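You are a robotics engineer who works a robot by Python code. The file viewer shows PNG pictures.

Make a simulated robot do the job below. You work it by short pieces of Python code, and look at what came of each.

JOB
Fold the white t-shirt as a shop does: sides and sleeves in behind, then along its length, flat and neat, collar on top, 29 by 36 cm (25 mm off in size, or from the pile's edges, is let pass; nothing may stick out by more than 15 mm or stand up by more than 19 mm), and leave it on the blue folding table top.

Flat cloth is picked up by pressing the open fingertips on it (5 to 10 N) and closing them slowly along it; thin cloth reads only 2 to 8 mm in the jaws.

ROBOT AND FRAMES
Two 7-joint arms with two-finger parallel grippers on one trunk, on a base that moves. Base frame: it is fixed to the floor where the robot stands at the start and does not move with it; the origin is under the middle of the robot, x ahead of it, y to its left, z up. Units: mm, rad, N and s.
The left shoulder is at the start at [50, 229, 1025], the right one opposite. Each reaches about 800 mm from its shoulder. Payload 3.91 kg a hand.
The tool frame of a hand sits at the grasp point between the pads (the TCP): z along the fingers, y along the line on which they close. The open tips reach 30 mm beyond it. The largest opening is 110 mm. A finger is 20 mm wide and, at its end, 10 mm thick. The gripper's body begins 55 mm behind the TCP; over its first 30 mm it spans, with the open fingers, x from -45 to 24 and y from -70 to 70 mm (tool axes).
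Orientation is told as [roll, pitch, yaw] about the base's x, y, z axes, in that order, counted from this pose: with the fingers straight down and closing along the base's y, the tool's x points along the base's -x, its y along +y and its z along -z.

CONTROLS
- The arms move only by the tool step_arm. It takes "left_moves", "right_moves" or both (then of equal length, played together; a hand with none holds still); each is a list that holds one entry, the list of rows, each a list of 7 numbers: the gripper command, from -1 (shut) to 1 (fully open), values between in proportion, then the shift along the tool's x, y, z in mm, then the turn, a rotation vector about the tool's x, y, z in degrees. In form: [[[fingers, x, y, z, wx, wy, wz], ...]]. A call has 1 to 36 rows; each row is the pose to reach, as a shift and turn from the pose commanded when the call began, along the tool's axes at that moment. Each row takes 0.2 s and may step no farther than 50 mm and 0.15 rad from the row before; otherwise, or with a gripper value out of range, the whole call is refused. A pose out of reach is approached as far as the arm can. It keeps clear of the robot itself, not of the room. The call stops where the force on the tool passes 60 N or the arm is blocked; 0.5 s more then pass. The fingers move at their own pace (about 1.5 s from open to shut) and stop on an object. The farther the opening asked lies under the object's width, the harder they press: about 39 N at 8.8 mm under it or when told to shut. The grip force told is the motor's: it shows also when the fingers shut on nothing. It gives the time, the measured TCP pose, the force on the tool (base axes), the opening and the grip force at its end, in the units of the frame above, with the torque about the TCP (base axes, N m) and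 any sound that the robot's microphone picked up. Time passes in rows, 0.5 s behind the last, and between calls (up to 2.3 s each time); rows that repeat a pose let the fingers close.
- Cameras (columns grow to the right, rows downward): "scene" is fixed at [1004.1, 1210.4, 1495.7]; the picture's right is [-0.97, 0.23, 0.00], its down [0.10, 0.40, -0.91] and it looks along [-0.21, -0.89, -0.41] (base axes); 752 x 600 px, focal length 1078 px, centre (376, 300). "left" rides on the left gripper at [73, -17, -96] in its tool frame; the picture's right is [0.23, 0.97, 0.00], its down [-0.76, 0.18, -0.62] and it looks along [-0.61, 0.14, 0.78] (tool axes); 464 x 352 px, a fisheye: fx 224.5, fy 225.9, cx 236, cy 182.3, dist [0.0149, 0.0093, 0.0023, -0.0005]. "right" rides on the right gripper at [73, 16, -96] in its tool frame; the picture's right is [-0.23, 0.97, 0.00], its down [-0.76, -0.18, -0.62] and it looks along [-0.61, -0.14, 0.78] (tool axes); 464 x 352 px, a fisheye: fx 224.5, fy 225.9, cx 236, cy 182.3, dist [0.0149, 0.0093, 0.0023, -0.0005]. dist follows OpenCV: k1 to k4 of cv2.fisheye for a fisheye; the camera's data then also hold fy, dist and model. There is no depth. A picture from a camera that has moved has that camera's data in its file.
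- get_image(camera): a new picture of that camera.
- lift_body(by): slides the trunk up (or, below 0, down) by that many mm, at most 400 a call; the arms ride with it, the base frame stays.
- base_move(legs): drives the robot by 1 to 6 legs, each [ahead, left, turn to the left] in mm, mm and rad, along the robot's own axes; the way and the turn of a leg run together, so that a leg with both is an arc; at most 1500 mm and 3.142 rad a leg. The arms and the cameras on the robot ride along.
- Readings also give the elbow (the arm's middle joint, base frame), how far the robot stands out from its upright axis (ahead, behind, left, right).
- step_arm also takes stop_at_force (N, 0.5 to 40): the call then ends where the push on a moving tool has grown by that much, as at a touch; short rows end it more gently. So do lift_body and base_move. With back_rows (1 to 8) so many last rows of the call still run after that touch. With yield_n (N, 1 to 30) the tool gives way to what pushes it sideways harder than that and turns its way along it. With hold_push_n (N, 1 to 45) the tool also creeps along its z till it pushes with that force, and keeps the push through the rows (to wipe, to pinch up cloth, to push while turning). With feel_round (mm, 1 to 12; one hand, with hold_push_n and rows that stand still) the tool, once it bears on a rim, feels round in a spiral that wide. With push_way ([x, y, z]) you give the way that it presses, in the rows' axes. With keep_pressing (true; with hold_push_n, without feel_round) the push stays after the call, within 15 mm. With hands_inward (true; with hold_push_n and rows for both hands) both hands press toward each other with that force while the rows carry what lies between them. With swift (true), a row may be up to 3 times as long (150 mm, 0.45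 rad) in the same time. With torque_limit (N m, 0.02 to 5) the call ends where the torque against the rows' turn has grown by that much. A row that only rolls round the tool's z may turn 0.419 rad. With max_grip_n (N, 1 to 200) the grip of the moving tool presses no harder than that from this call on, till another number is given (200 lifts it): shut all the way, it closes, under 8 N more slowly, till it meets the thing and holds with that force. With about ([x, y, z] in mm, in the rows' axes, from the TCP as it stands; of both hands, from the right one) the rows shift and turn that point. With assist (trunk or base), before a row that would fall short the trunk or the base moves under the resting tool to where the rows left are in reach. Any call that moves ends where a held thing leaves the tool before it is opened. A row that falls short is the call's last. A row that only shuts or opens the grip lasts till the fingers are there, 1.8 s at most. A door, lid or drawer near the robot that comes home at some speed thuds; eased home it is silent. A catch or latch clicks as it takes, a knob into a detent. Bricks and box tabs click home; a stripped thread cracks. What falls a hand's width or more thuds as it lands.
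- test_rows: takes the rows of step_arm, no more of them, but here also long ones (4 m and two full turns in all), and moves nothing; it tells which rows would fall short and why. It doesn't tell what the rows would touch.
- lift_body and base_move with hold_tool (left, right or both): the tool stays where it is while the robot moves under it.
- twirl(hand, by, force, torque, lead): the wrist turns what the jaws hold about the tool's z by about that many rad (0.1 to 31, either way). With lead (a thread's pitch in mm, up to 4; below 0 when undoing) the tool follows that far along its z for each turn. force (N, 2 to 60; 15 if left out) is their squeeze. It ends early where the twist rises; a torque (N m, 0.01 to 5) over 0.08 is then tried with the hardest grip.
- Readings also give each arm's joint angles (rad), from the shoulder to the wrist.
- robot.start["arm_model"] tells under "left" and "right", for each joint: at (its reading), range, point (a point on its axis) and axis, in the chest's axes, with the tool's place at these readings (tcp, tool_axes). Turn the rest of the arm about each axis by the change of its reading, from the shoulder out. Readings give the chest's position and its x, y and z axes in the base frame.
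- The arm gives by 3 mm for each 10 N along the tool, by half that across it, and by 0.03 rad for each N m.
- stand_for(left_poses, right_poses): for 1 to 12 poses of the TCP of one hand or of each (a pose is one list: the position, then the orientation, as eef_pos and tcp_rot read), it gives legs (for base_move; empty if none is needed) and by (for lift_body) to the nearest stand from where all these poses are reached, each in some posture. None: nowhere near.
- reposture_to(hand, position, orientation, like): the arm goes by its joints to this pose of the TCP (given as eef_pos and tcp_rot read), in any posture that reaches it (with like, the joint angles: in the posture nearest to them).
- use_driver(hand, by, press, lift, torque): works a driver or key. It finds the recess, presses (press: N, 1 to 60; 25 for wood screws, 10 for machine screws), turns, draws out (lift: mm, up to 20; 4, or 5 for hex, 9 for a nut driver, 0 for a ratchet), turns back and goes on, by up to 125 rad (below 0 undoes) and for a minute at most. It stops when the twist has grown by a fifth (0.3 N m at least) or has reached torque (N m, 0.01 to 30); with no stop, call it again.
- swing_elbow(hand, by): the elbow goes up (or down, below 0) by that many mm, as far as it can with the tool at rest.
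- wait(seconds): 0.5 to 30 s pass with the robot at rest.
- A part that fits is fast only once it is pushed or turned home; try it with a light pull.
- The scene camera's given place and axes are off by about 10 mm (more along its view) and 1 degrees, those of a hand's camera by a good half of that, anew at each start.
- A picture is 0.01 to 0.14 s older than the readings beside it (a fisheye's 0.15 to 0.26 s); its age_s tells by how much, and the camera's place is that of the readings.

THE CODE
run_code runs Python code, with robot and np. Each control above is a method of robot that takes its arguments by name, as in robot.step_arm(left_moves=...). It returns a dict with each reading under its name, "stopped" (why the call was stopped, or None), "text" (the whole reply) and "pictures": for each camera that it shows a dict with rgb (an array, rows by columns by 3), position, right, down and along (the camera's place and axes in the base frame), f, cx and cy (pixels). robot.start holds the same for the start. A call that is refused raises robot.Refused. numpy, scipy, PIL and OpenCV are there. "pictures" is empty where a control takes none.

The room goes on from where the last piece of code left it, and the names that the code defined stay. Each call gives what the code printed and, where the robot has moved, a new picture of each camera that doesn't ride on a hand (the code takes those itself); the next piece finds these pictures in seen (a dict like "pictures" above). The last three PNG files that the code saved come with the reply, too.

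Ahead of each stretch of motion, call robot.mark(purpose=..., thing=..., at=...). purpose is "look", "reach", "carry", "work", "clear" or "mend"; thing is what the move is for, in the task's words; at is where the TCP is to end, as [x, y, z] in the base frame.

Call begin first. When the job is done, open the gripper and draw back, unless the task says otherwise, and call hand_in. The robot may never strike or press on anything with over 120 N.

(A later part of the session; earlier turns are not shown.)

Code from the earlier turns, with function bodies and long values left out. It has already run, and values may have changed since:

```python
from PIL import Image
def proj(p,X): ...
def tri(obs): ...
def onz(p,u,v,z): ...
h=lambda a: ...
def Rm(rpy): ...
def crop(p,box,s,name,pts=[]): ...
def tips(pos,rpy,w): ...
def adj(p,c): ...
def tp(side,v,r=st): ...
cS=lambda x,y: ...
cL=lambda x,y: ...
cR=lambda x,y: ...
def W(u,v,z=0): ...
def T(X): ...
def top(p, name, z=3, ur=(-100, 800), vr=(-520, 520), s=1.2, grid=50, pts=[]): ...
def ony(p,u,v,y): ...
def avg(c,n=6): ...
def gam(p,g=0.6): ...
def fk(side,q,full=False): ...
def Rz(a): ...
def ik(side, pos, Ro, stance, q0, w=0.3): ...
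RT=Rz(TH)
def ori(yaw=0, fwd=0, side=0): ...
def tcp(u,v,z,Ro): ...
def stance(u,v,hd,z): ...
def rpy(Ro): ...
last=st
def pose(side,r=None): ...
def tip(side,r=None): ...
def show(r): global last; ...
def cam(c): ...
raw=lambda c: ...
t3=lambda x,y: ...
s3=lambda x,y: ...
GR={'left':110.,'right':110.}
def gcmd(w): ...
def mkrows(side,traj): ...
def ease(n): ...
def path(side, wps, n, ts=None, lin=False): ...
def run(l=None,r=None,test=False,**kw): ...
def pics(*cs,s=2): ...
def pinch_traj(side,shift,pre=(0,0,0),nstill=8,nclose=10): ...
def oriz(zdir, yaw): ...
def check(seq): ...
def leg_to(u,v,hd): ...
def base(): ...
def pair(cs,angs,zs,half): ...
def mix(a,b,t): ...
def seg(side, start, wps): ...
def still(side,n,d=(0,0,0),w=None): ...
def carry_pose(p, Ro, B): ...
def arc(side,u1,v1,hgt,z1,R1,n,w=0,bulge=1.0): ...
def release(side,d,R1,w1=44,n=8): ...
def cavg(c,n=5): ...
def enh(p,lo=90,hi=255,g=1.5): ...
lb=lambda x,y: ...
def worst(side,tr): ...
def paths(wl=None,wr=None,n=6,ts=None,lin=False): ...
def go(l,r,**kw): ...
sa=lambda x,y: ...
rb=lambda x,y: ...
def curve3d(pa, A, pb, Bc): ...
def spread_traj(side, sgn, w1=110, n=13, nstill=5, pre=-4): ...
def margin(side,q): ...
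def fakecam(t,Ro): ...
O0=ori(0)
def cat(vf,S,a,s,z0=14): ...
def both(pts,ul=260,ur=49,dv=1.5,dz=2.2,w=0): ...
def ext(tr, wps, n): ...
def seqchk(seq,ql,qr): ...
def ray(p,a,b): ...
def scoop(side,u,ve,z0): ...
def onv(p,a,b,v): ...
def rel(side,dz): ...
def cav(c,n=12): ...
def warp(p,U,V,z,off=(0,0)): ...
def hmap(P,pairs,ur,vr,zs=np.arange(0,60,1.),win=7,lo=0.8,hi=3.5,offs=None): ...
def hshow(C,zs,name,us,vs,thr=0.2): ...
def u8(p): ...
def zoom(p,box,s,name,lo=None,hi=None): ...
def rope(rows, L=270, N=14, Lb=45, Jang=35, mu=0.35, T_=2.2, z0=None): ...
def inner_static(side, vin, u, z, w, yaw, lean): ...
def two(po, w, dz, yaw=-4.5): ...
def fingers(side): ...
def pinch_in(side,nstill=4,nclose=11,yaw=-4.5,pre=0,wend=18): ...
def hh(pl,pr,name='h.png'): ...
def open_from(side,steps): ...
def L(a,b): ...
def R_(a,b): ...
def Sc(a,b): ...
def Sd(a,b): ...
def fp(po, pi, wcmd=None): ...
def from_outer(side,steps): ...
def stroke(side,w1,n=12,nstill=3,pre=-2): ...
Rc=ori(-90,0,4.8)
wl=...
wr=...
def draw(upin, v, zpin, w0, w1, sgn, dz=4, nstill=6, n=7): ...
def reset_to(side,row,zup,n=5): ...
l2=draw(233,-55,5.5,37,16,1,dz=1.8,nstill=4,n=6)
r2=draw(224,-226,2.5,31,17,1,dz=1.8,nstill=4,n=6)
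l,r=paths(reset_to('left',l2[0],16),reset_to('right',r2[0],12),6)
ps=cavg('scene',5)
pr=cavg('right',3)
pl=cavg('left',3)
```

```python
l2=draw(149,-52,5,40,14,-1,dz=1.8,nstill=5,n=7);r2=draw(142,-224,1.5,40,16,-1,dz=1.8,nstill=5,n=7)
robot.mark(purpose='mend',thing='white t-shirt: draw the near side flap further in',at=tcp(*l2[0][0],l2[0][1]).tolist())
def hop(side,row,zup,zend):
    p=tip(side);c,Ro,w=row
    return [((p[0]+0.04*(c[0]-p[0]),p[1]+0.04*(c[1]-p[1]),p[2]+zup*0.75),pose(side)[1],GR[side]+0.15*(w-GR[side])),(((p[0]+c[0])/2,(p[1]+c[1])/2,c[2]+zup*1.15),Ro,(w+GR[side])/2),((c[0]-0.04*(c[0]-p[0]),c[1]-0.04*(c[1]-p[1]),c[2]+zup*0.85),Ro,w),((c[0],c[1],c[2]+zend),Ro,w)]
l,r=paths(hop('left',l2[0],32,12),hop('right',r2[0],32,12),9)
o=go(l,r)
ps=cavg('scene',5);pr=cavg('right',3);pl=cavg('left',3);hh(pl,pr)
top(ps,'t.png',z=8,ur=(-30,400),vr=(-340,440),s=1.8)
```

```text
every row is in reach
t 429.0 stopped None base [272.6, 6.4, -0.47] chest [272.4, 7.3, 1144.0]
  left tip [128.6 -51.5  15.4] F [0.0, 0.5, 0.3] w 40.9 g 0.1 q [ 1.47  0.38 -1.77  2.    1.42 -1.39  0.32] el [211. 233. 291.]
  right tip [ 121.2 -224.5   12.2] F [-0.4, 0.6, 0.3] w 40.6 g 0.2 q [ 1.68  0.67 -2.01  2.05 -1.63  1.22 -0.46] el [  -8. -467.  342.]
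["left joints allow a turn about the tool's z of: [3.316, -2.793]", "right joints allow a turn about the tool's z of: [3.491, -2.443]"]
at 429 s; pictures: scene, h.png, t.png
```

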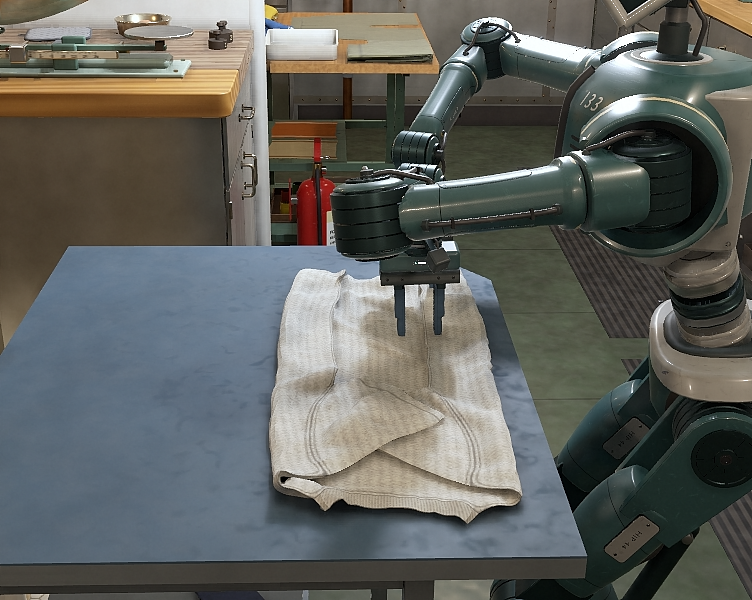

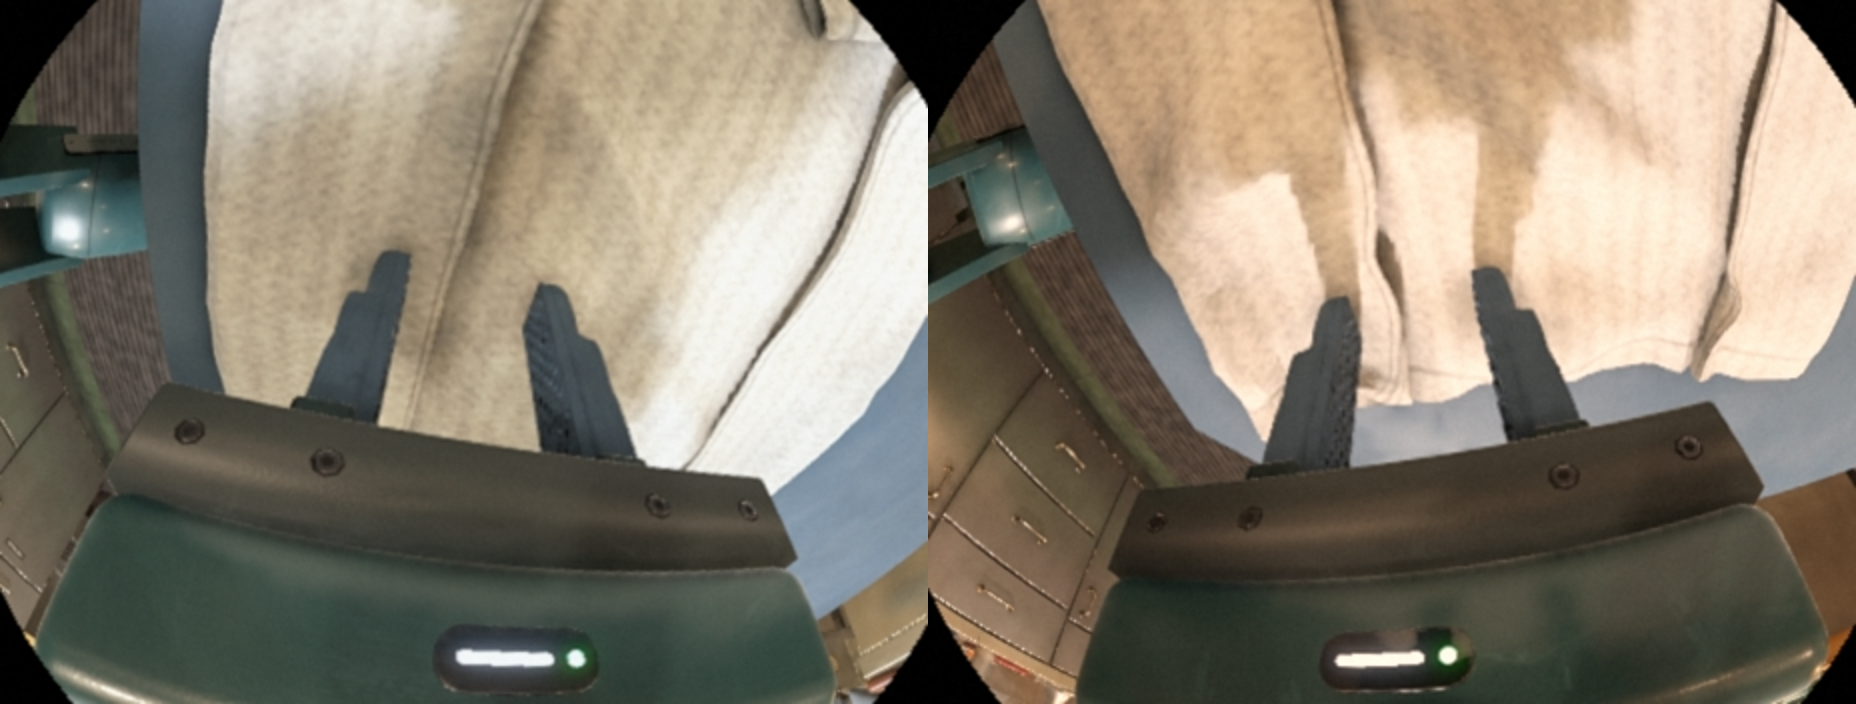

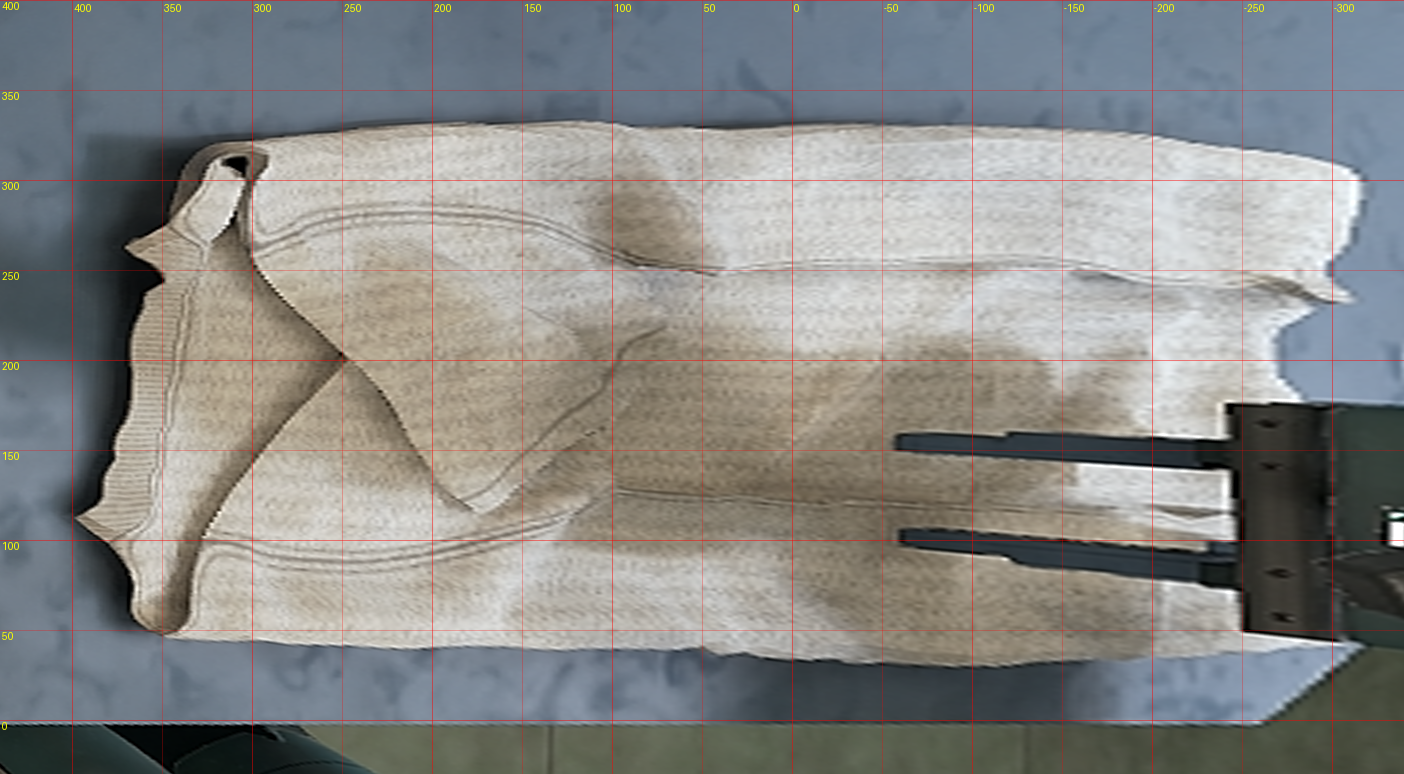

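```python
l2=draw(160,-52,5,54,16,-1,dz=1.8,nstill=5,n=9);r2=draw(153,-224,1.5,52,18,-1,dz=1.8,nstill=5,n=9)
def lead(side,tr,k=2):
    p=tip(side);c,Ro,w=tr[0]
    return [(np.r_[c[:2],p[2]-2],Ro,w),(np.r_[c[:2],(p[2]+c[2])/2+1],Ro,w)]+tr
o=run(lead('left',l2),lead('right',r2),hold_push_n=6)
print(last['left_moment'],last['right_moment'])
ps=cavg('scene',5);pr=cavg('right',3);pl=cavg('left',3);hh(pl,pr)
top(ps,'t.png',z=8,ur=(-30,400),vr=(-340,440),s=1.8)
```

```text
t 432.9 stopped None base [272.6, 6.4, -0.47] chest [271.5, 7.8, 1143.9]
  left tip [150.6 -52.7   5.8] F [-2.3, 0.8, 7.3] w 16.2 g 0.9 q [ 1.44  0.4  -1.76  1.9   1.45 -1.37  0.2 ] el [210. 239. 284.]
  right tip [ 143.1 -223.3    3.1] F [-1.7, 1.4, 6.0] w 17.9 g 2.2 q [ 1.64  0.62 -1.99  1.93 -1.59  1.22 -0.53] el [   4. -457.  334.]
["left joints allow a turn about the tool's z of: [3.142, -2.793]", "right joints allow a turn about the tool's z of: [3.491, -2.443]"]
[-0.06, -0.01, 0.01] [-0.07, -0.01, 0.01]
at 433 s; pictures: scene, h.png, t.png
```

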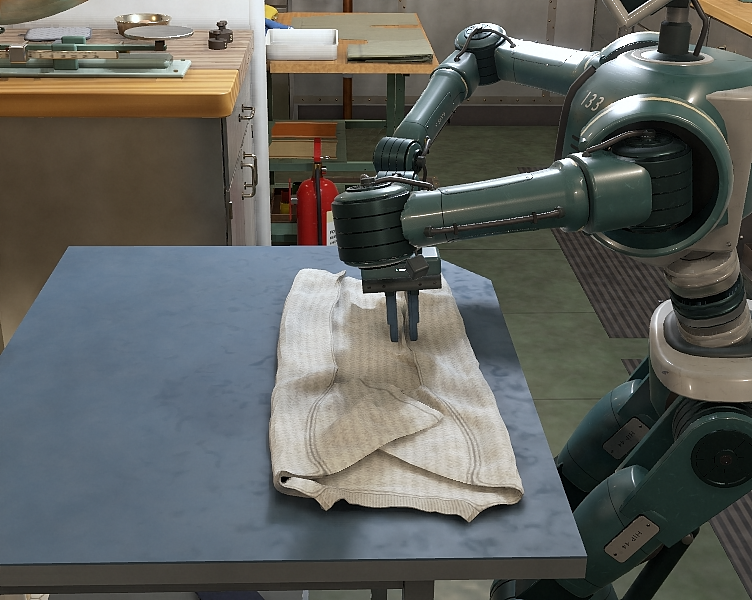

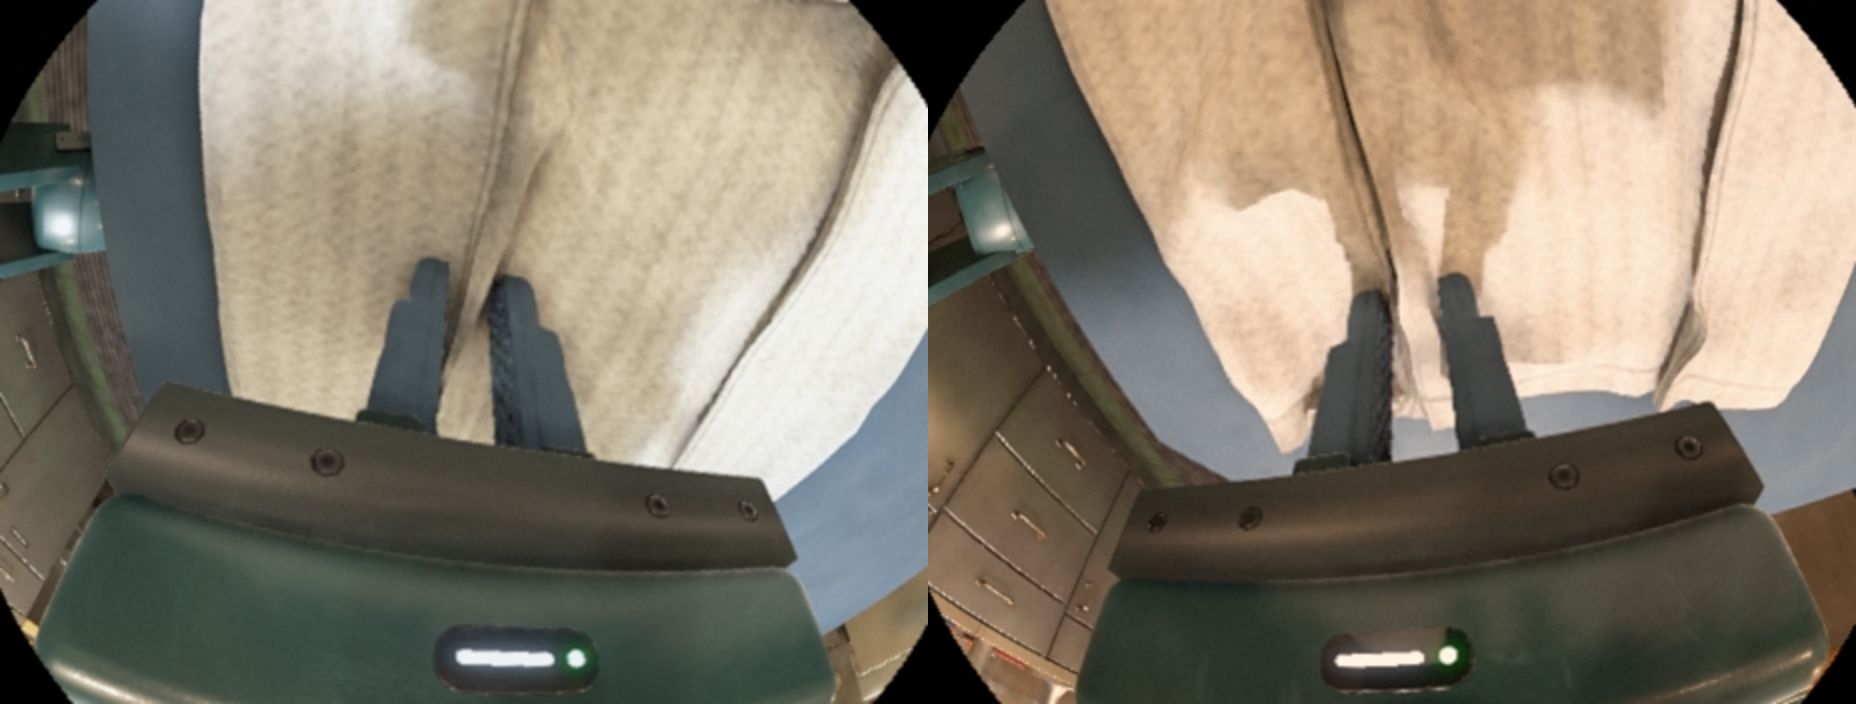

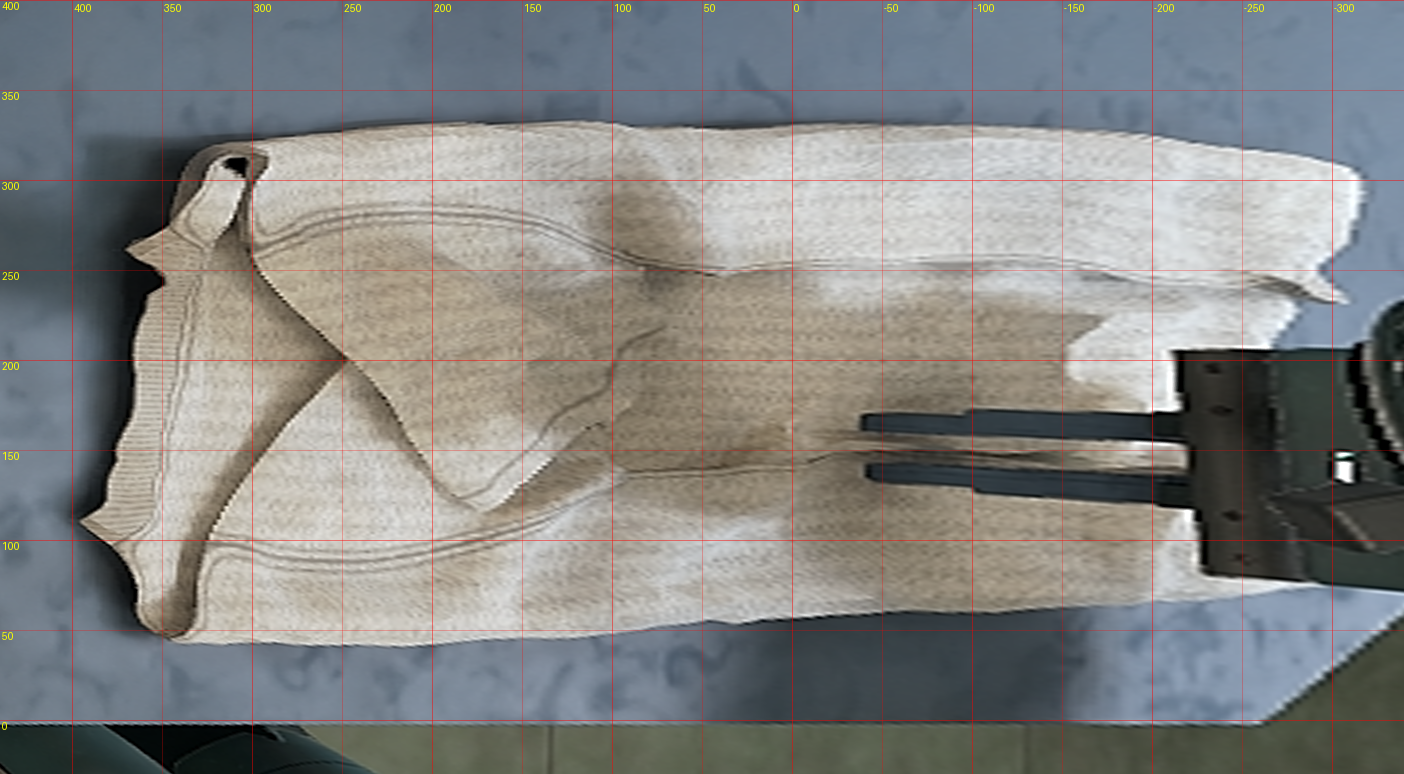

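```python
l2=draw(158.7,-52.5,4.6,16,49,-1,dz=1.8,nstill=1,n=7);r2=draw(152,-223.5,1.9,18,50,-1,dz=1.8,nstill=1,n=7)
# keep the present orientation through the stroke
def stroke2(side,w1,sgn,n=7):
    pi,po=fingers(side);_,Ro=pose(side);tr=[];w0=GR[side];fix=pi if sgn<0 else po
    for w in list(np.linspace(w0,w1,n+1)[1:])+[w1]:
        lean=np.degrees(np.arctan2(1.8,w+10))*sgn;Ro=ori(-90,0,lean);y=RT.T@Ro[:,1];tr.append((fix+[0,0,-1.5]+sgn*y*w/2,Ro,w))
    return tr
o=run(stroke2('left',49,-1),stroke2('right',50,-1))
ps=cavg('scene',5);pr=cavg('right',3);pl=cavg('left',3);hh(pl,pr)
top(ps,'t.png',z=8,ur=(-30,400),vr=(-340,440),s=1.8)
```

```text
t 434.7 stopped None base [272.7, 6.4, -0.47] chest [272.0, 7.7, 1143.9]
  left tip [136.3 -52.3   5.7] F [1.9, -0.3, 7.2] w 48.7 g 0.1 q [ 1.45  0.38 -1.78  1.97  1.4  -1.38  0.29] el [211. 234. 284.]
  right tip [ 129.4 -223.1    2.8] F [1.5, 1.4, 7.4] w 50.1 g 0.0 q [ 1.65  0.66 -2.    2.01 -1.65  1.21 -0.48] el [  -4. -464.  335.]
["left joints allow a turn about the tool's z of: [3.316, -2.967]", "right joints allow a turn about the tool's z of: [3.491, -2.443]"]
at 435 s; pictures: scene, h.png, t.png
```

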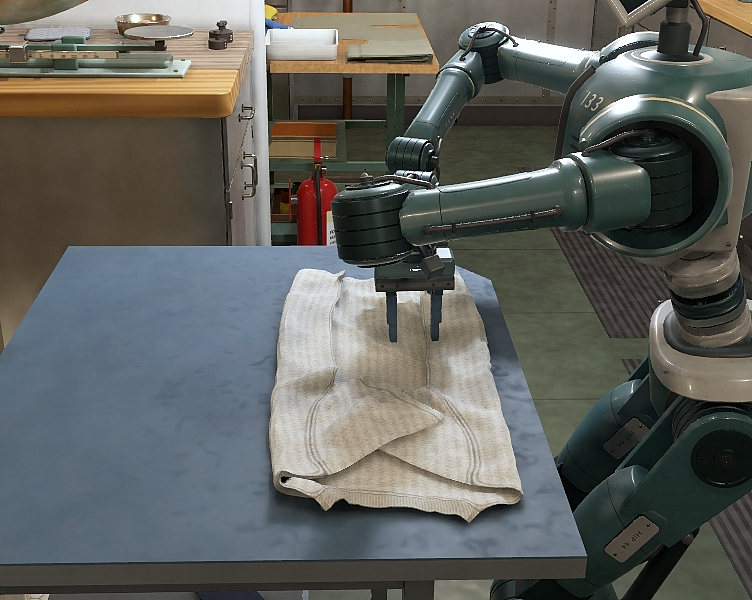

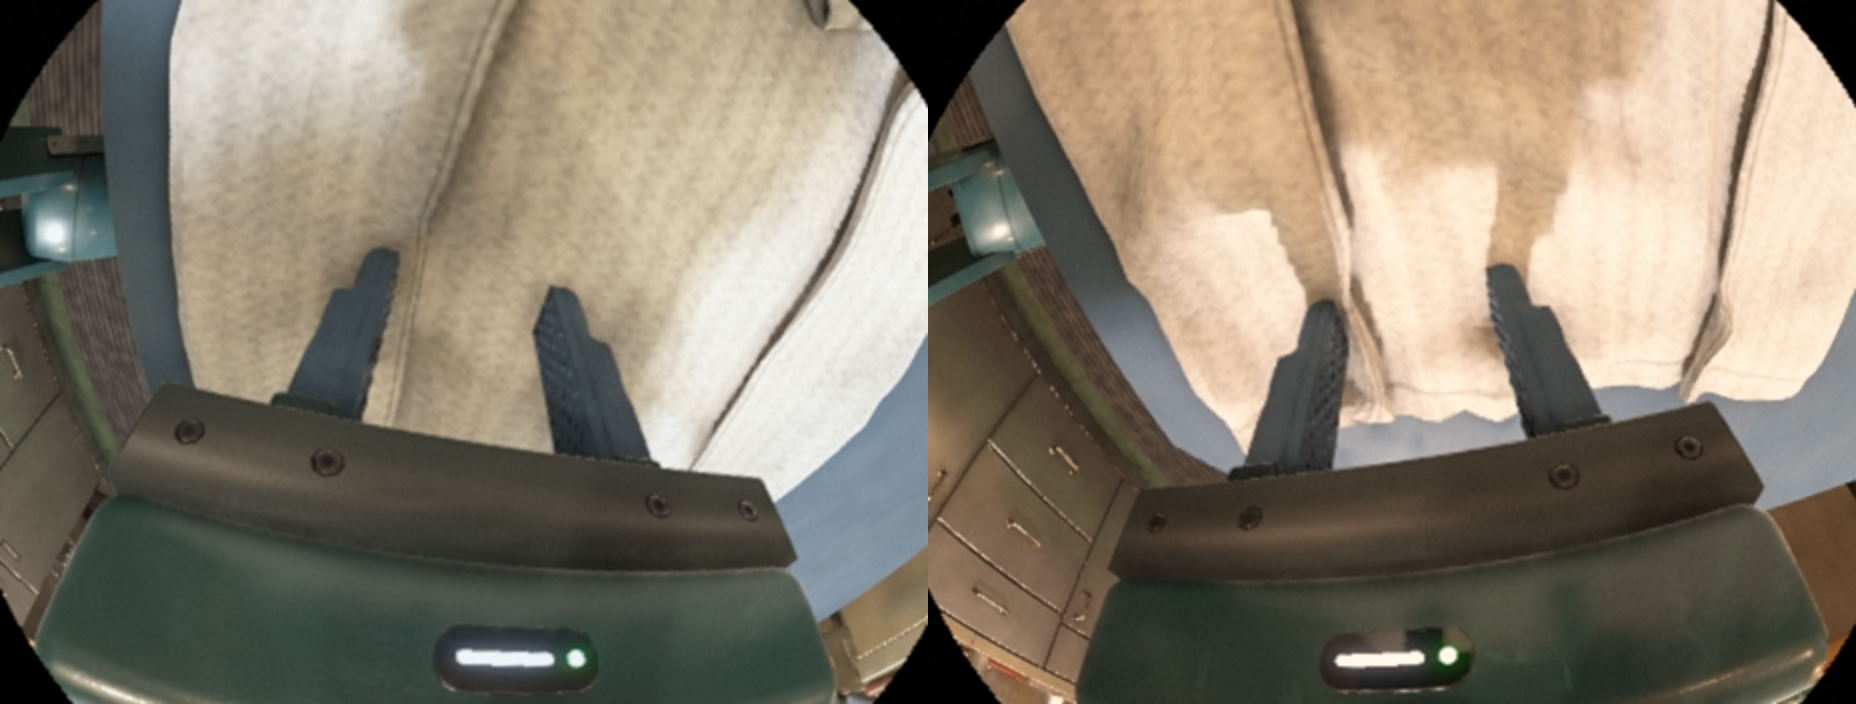

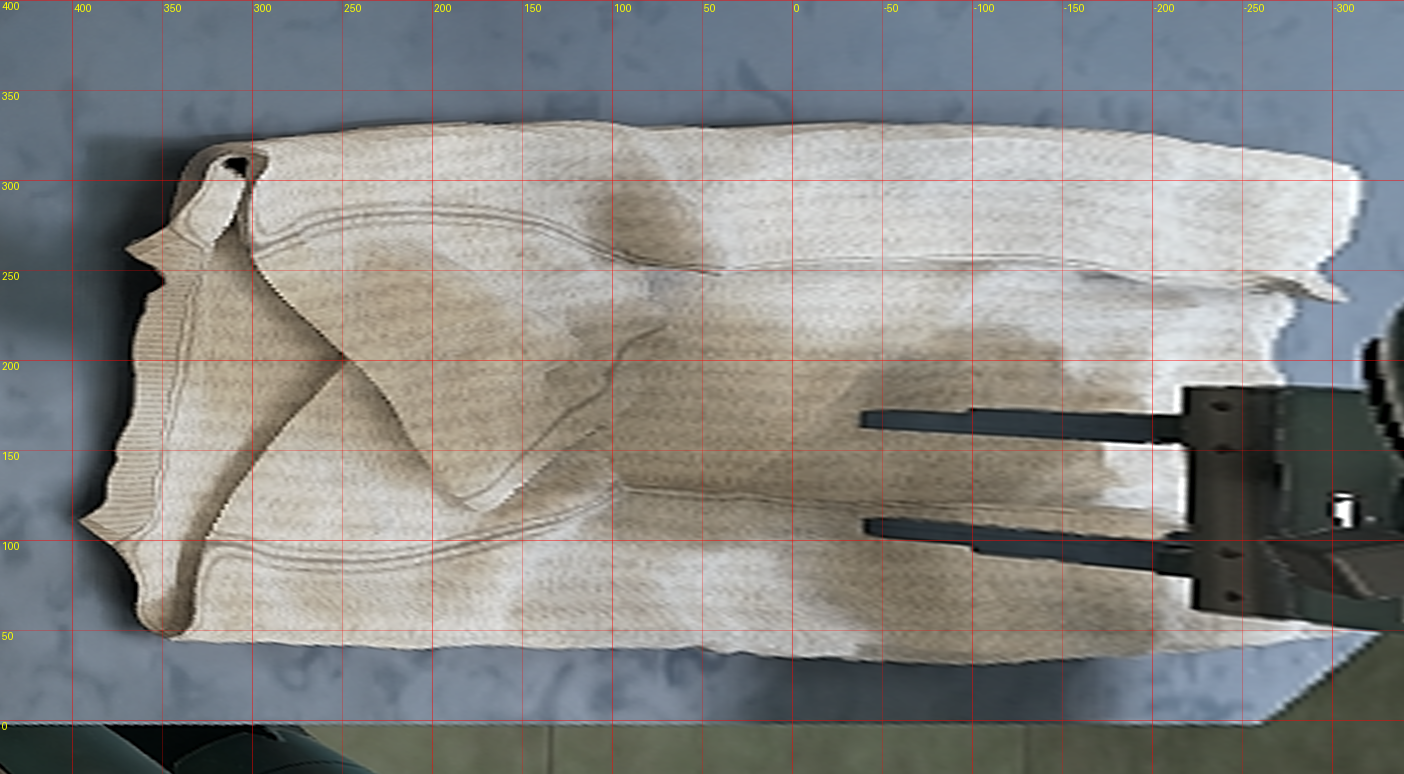

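```python
Rl=ori(-90,0,0)
def hop2(side,c,Ro,w,zup,zend):
    return hop(side,(np.array(c,float),Ro,w),zup,zend)
robot.mark(purpose='mend',thing='white t-shirt: take the near flap by its edge',at=tcp(90,-97,8,Rl).tolist())
wl=hop2('left',(109,-97,8),Rl,48,26,6)
p=tip('right')
wr=[((p[0]-1,p[1]-6,p[2]+26),pose('right')[1],50),((112,-275,48),ori(-45,0,0),50),((100,-285,45),O0,50)]
l=path('left',wl,11);r=path('right',wr,16)
n=16
while worst('right',r)>1: n+=1;r=path('right',wr,n)
l=[(tip('left')+[0,0,0],pose('left')[1],GR['left'])]*0+path('left',wl,n)
print(n,worst('left',l),min(np.linalg.norm(a[0]-b[0]) for a,b in zip(l,r)))
o=go(l,r)
def edge_take(ufix,v,z,w0,sgn,nstill=4,n=7):
    # the finger on the flap stays at ufix; sgn +1: it is the +y finger
    y=RT.T@Rl[:,1];tr=[(np.array([ufix,v,z])-sgn*y*w/2,Rl,w) for w in [w0]*nstill+list(np.linspace(w0,13,n+1)[1:])]
    return tr+[(np.array([ufix,v,z])-sgn*y*3,Rl,0)]*5
pl=cavg('left',3);Image.fromarray(pl['rgb']).resize((928,704),Image.BICUBIC).save('a.png')
```

```text
18 0.16308292754461134 172.9204898069693
every row is in reach
t 439.1 stopped None base [272.7, 6.4, -0.47] chest [272.2, 7.5, 1142.1]
  left tip [107.6 -97.   10.1] F [-0.1, 0.5, 0.1] w 47.9 g 0.0 q [ 1.45  0.21 -1.76  1.92  1.39 -1.41  0.42] el [210. 180. 282.]
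  right tip [  98.  -285.7   41.7] F [-0.3, 0.7, 0.1] w 50.4 g 0.0 q [ 1.77  0.94 -2.02  2.18 -1.64  1.26 -2.15] el [ -79. -511.  354.]
["left joints allow a turn about the tool's z of: [3.316, -2.618]", "right joints allow a turn about the tool's z of: [5.061, -0.873]"]
at 439 s; pictures: scene, a.png
```

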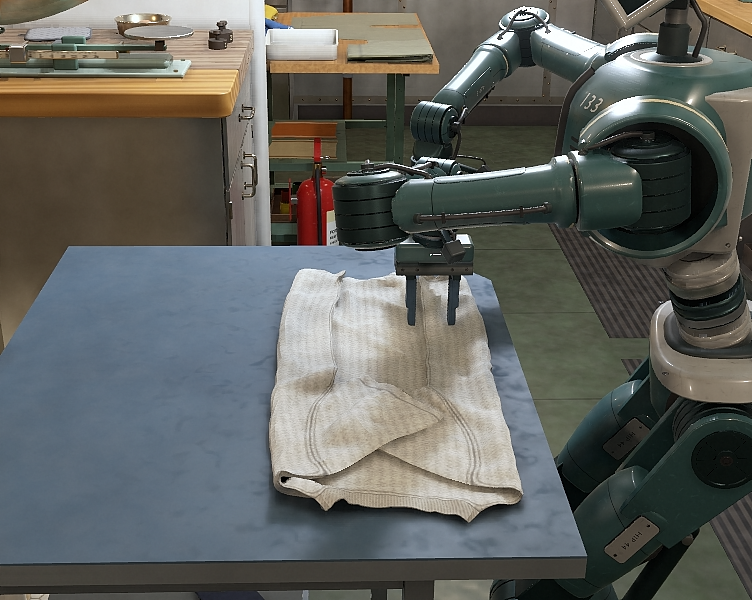

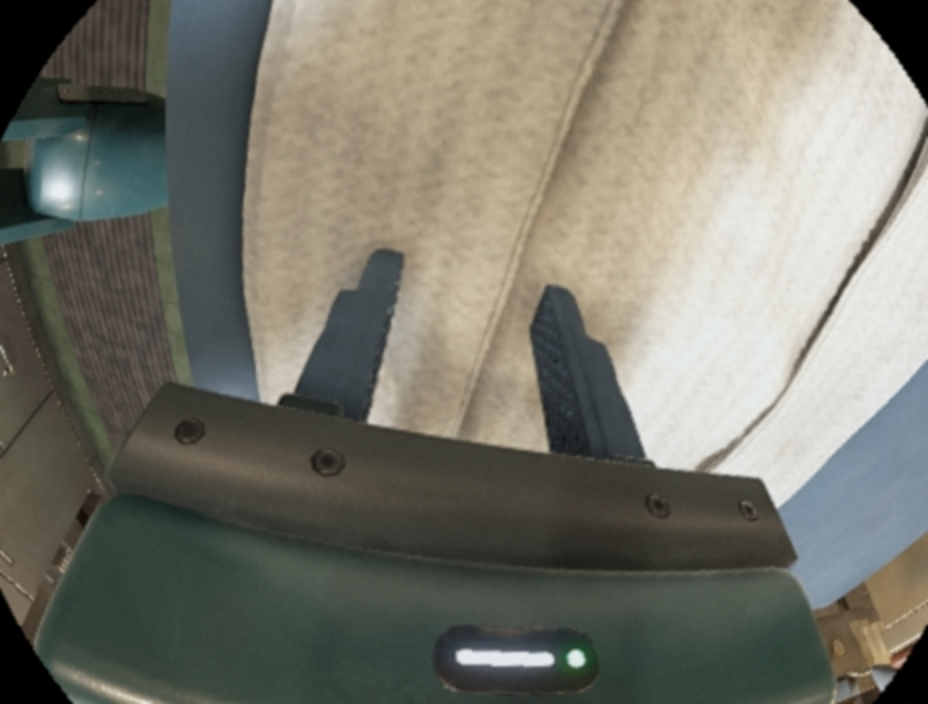

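```python
Rl=ori(-90,0,1.5)   # far finger a little higher is avoided below by the sign
Rl=ori(-90,0,-1.5)
l=edge_take(83.6,-97,7.0,48,-1)
print(l[0][0],l[-1][0])
o=run(l,None,hold_push_n=4,max_grip_n=25)
ps=cavg('scene',5);pl=cavg('left',3);crop(pl,(130,40,370,230),4,'a.png')
top(ps,'t.png',z=8,ur=(-30,400),vr=(-340,440),s=1.8)
```

```text
[107.592 -97.      6.372] [ 86.599 -97.      6.921]
t 442.8 stopped None base [272.6, 6.4, -0.47] chest [272.2, 7.6, 1142.1]
  left tip [ 87.5 -97.3   6.5] F [0.5, 0.8, 4.2] w 3.6 g 23.7 q [ 1.43  0.19 -1.76  1.95  1.39 -1.41  0.46] el [209. 175. 276.]
  right tip [  98.  -285.7   41.7] F [-0.3, 0.7, 0.0] w 50.4 g 0.0 q [ 1.77  0.94 -2.02  2.18 -1.64  1.26 -2.15] el [ -79. -511.  354.]
["left joints allow a turn about the tool's z of: [3.491, -2.793]"]
at 443 s; pictures: scene, a.png, t.png
```

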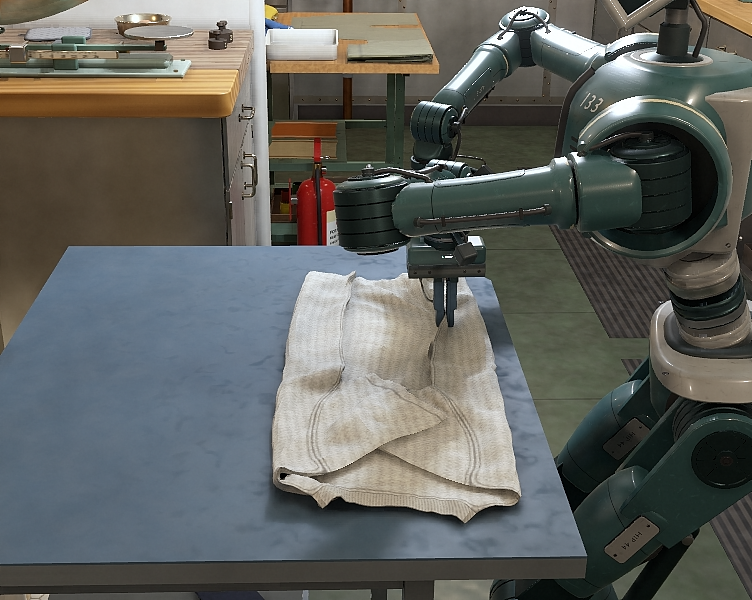

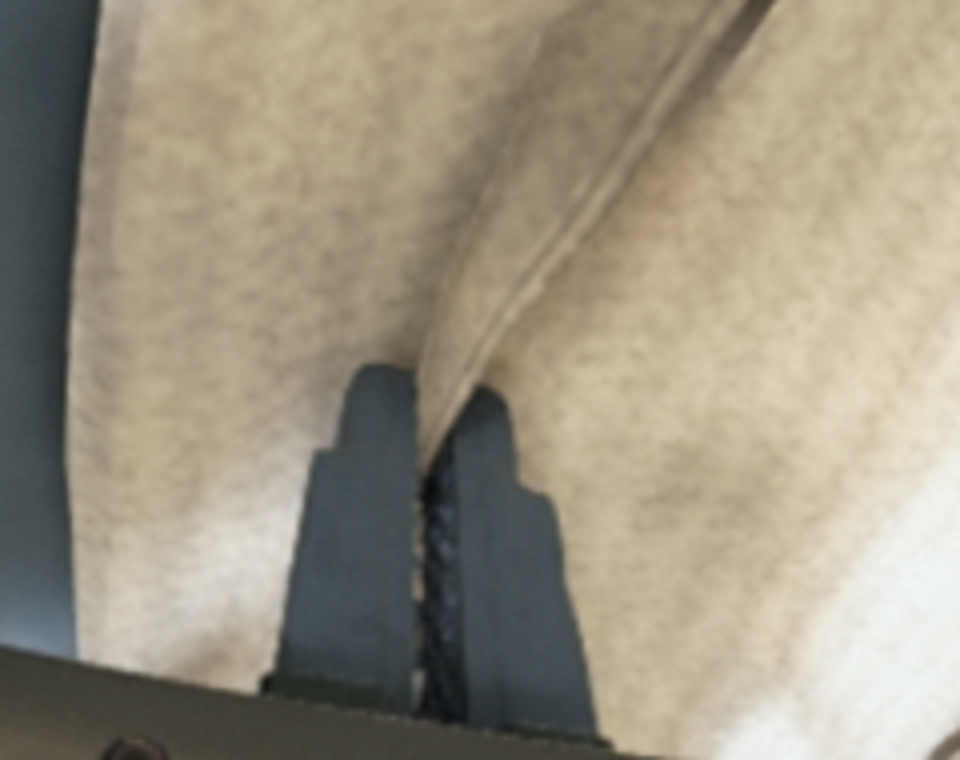

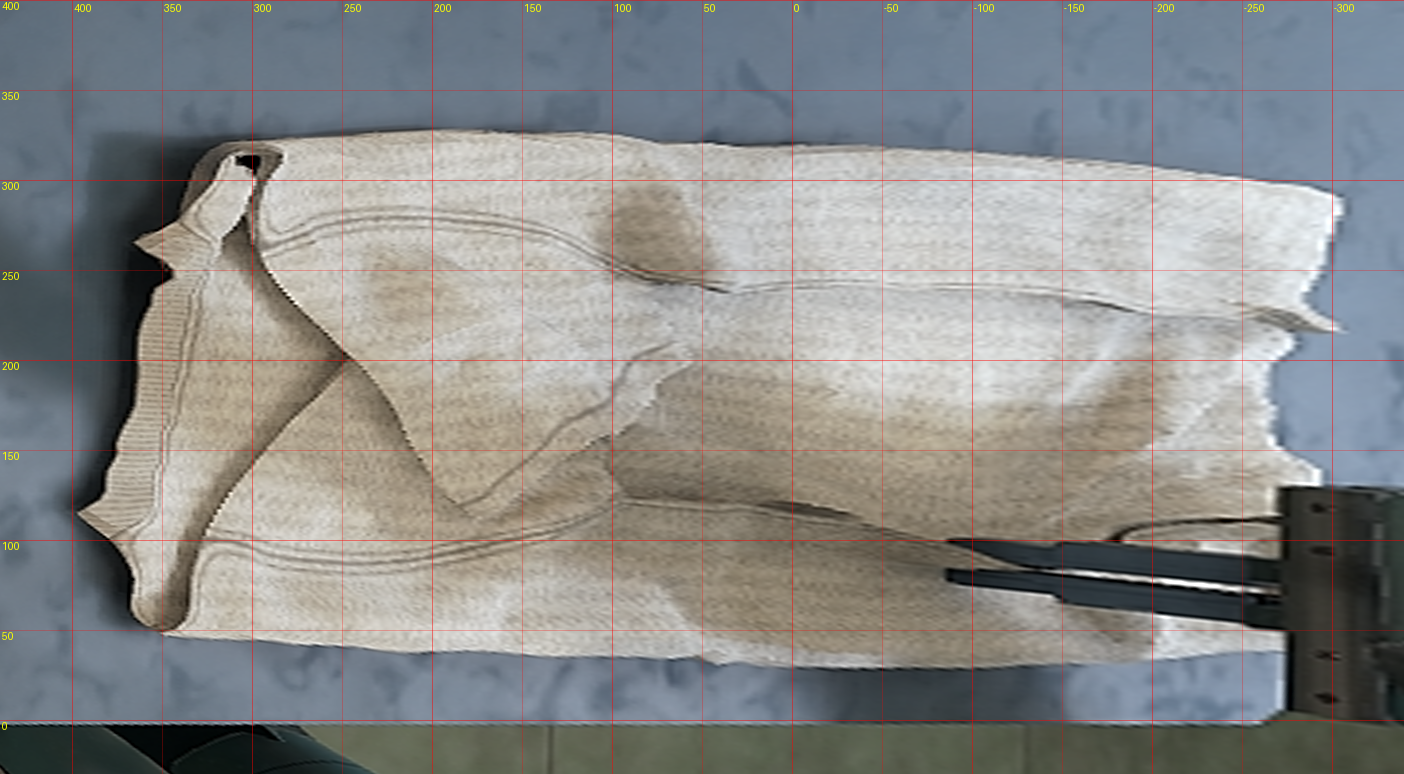

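```python
robot.mark(purpose='mend',thing='white t-shirt: lay the near flap further in',at=tcp(112,-97,12,ori(-90,0,-25)).tolist())
wl=[((82,-97,36),ori(-90,0,-3),0),((62,-95,68),ori(-90,0,-4),0),((54,-94,84),ori(-90,0,-5),0)]
l,_=paths(wl,None,7)
o=go(l,None)
ps=cavg('scene',5);pl=cavg('left',3);pr=cavg('right',3);hh(pl,pr);crop(ps,(250,250,550,530),3,'c.png')
```

```text
every row is in reach
t 444.8 stopped None base [272.7, 6.4, -0.47] chest [272.3, 7.5, 1142.1]
  left tip [ 53.5 -93.3  82.9] F [0.2, 0.6, -0.4] w 3.6 g 23.8 q [ 1.52  0.19 -1.6   2.05  1.58 -1.51  0.54] el [211. 174. 307.]
  right tip [  98.1 -285.7   41.7] F [-0.3, 0.7, 0.0] w 50.4 g 0.1 q [ 1.77  0.94 -2.02  2.18 -1.64  1.26 -2.15] el [ -79. -511.  354.]
["left joints allow a turn about the tool's z of: [3.491, -2.443]"]
at 445 s; pictures: scene, h.png, c.png
```

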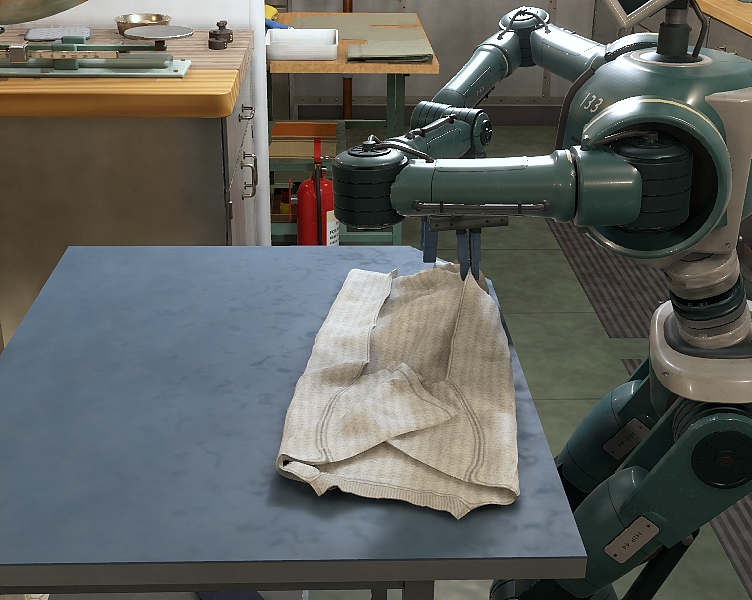

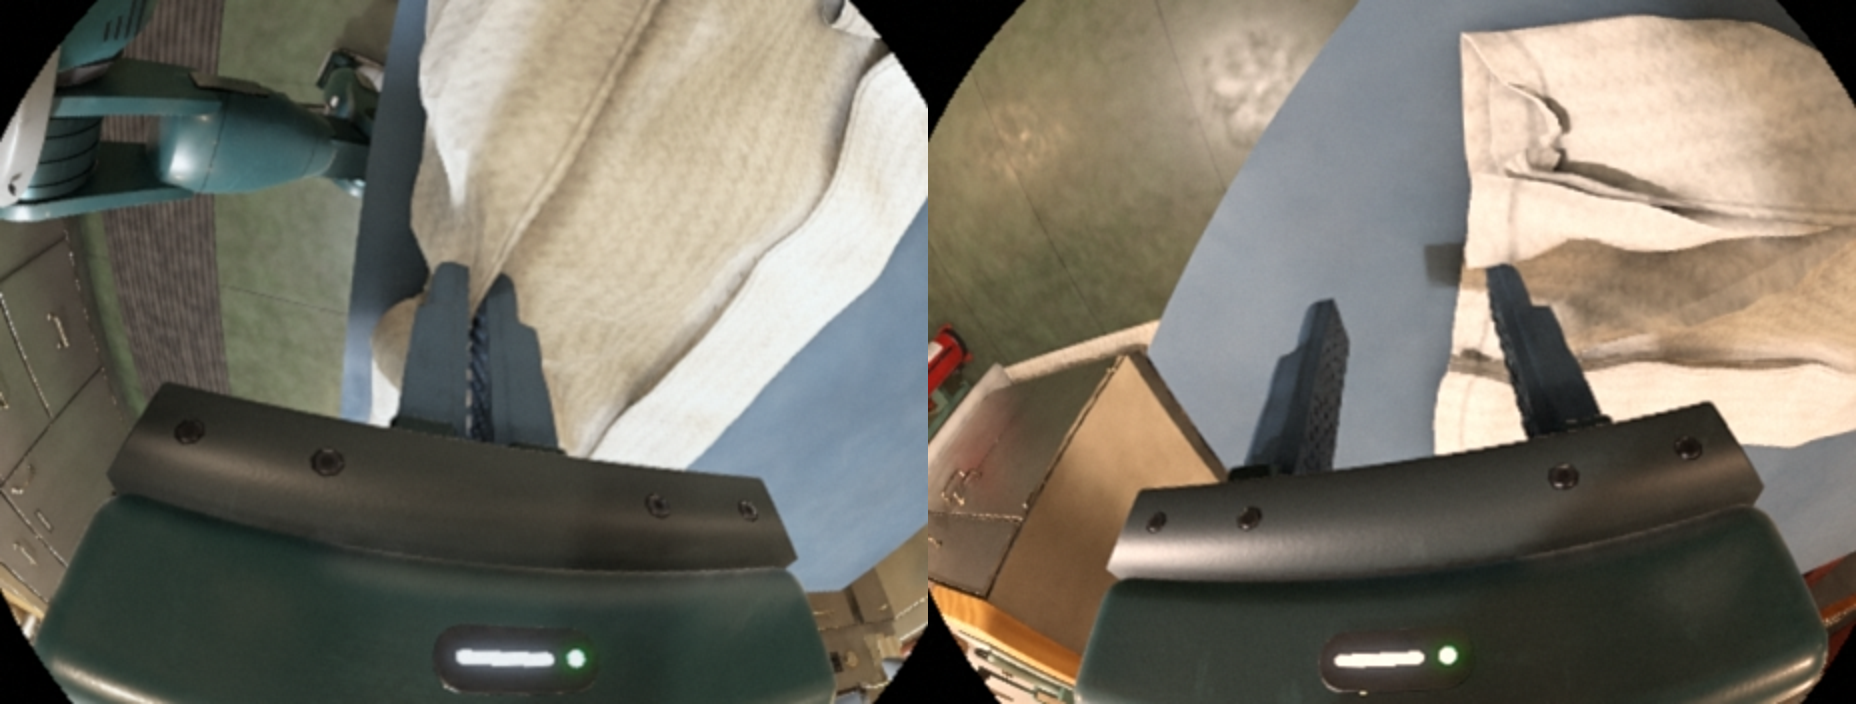

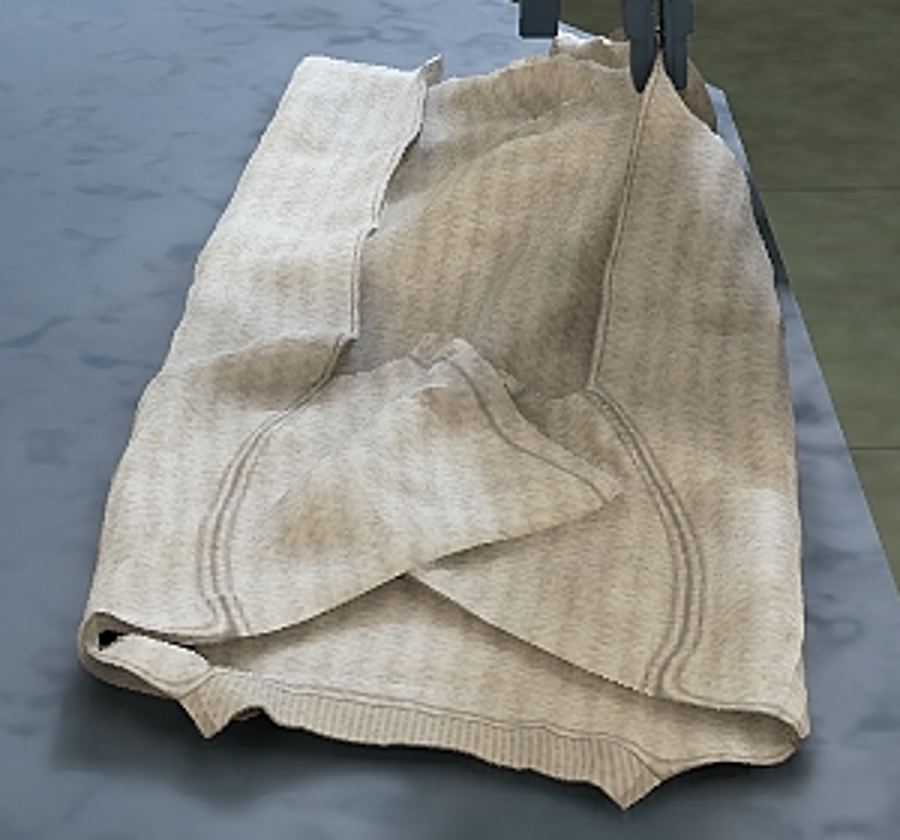

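```python
top(ps,'t.png',z=8,ur=(-30,400),vr=(-340,440),s=1.8)
top(pr,'b.png',z=8,ur=(-40,280),vr=(-340,-60),s=3,grid=20)
ql=np.array(last['left_joint angles']);qr=np.array(last['right_joint angles']);B=stance(*base(),1143)
for u,v in [(220,-215),(290,-215)]:
    q,e,el=ik('right',tcp(u,v,6,O0),O0,B,qr);print(q.round(2),e,T(el).round())
```

```text
[ 1.62  0.48 -1.94  1.66 -1.56  1.22 -2.22] 0.0005003390708115925 [  33. -427.  329.]
[ 1.57  0.33 -1.89  1.3  -1.49  1.26 -2.43] 0.0010621364595148456 [  60. -386.  316.]
at 445 s; pictures: t.png, b.png
```

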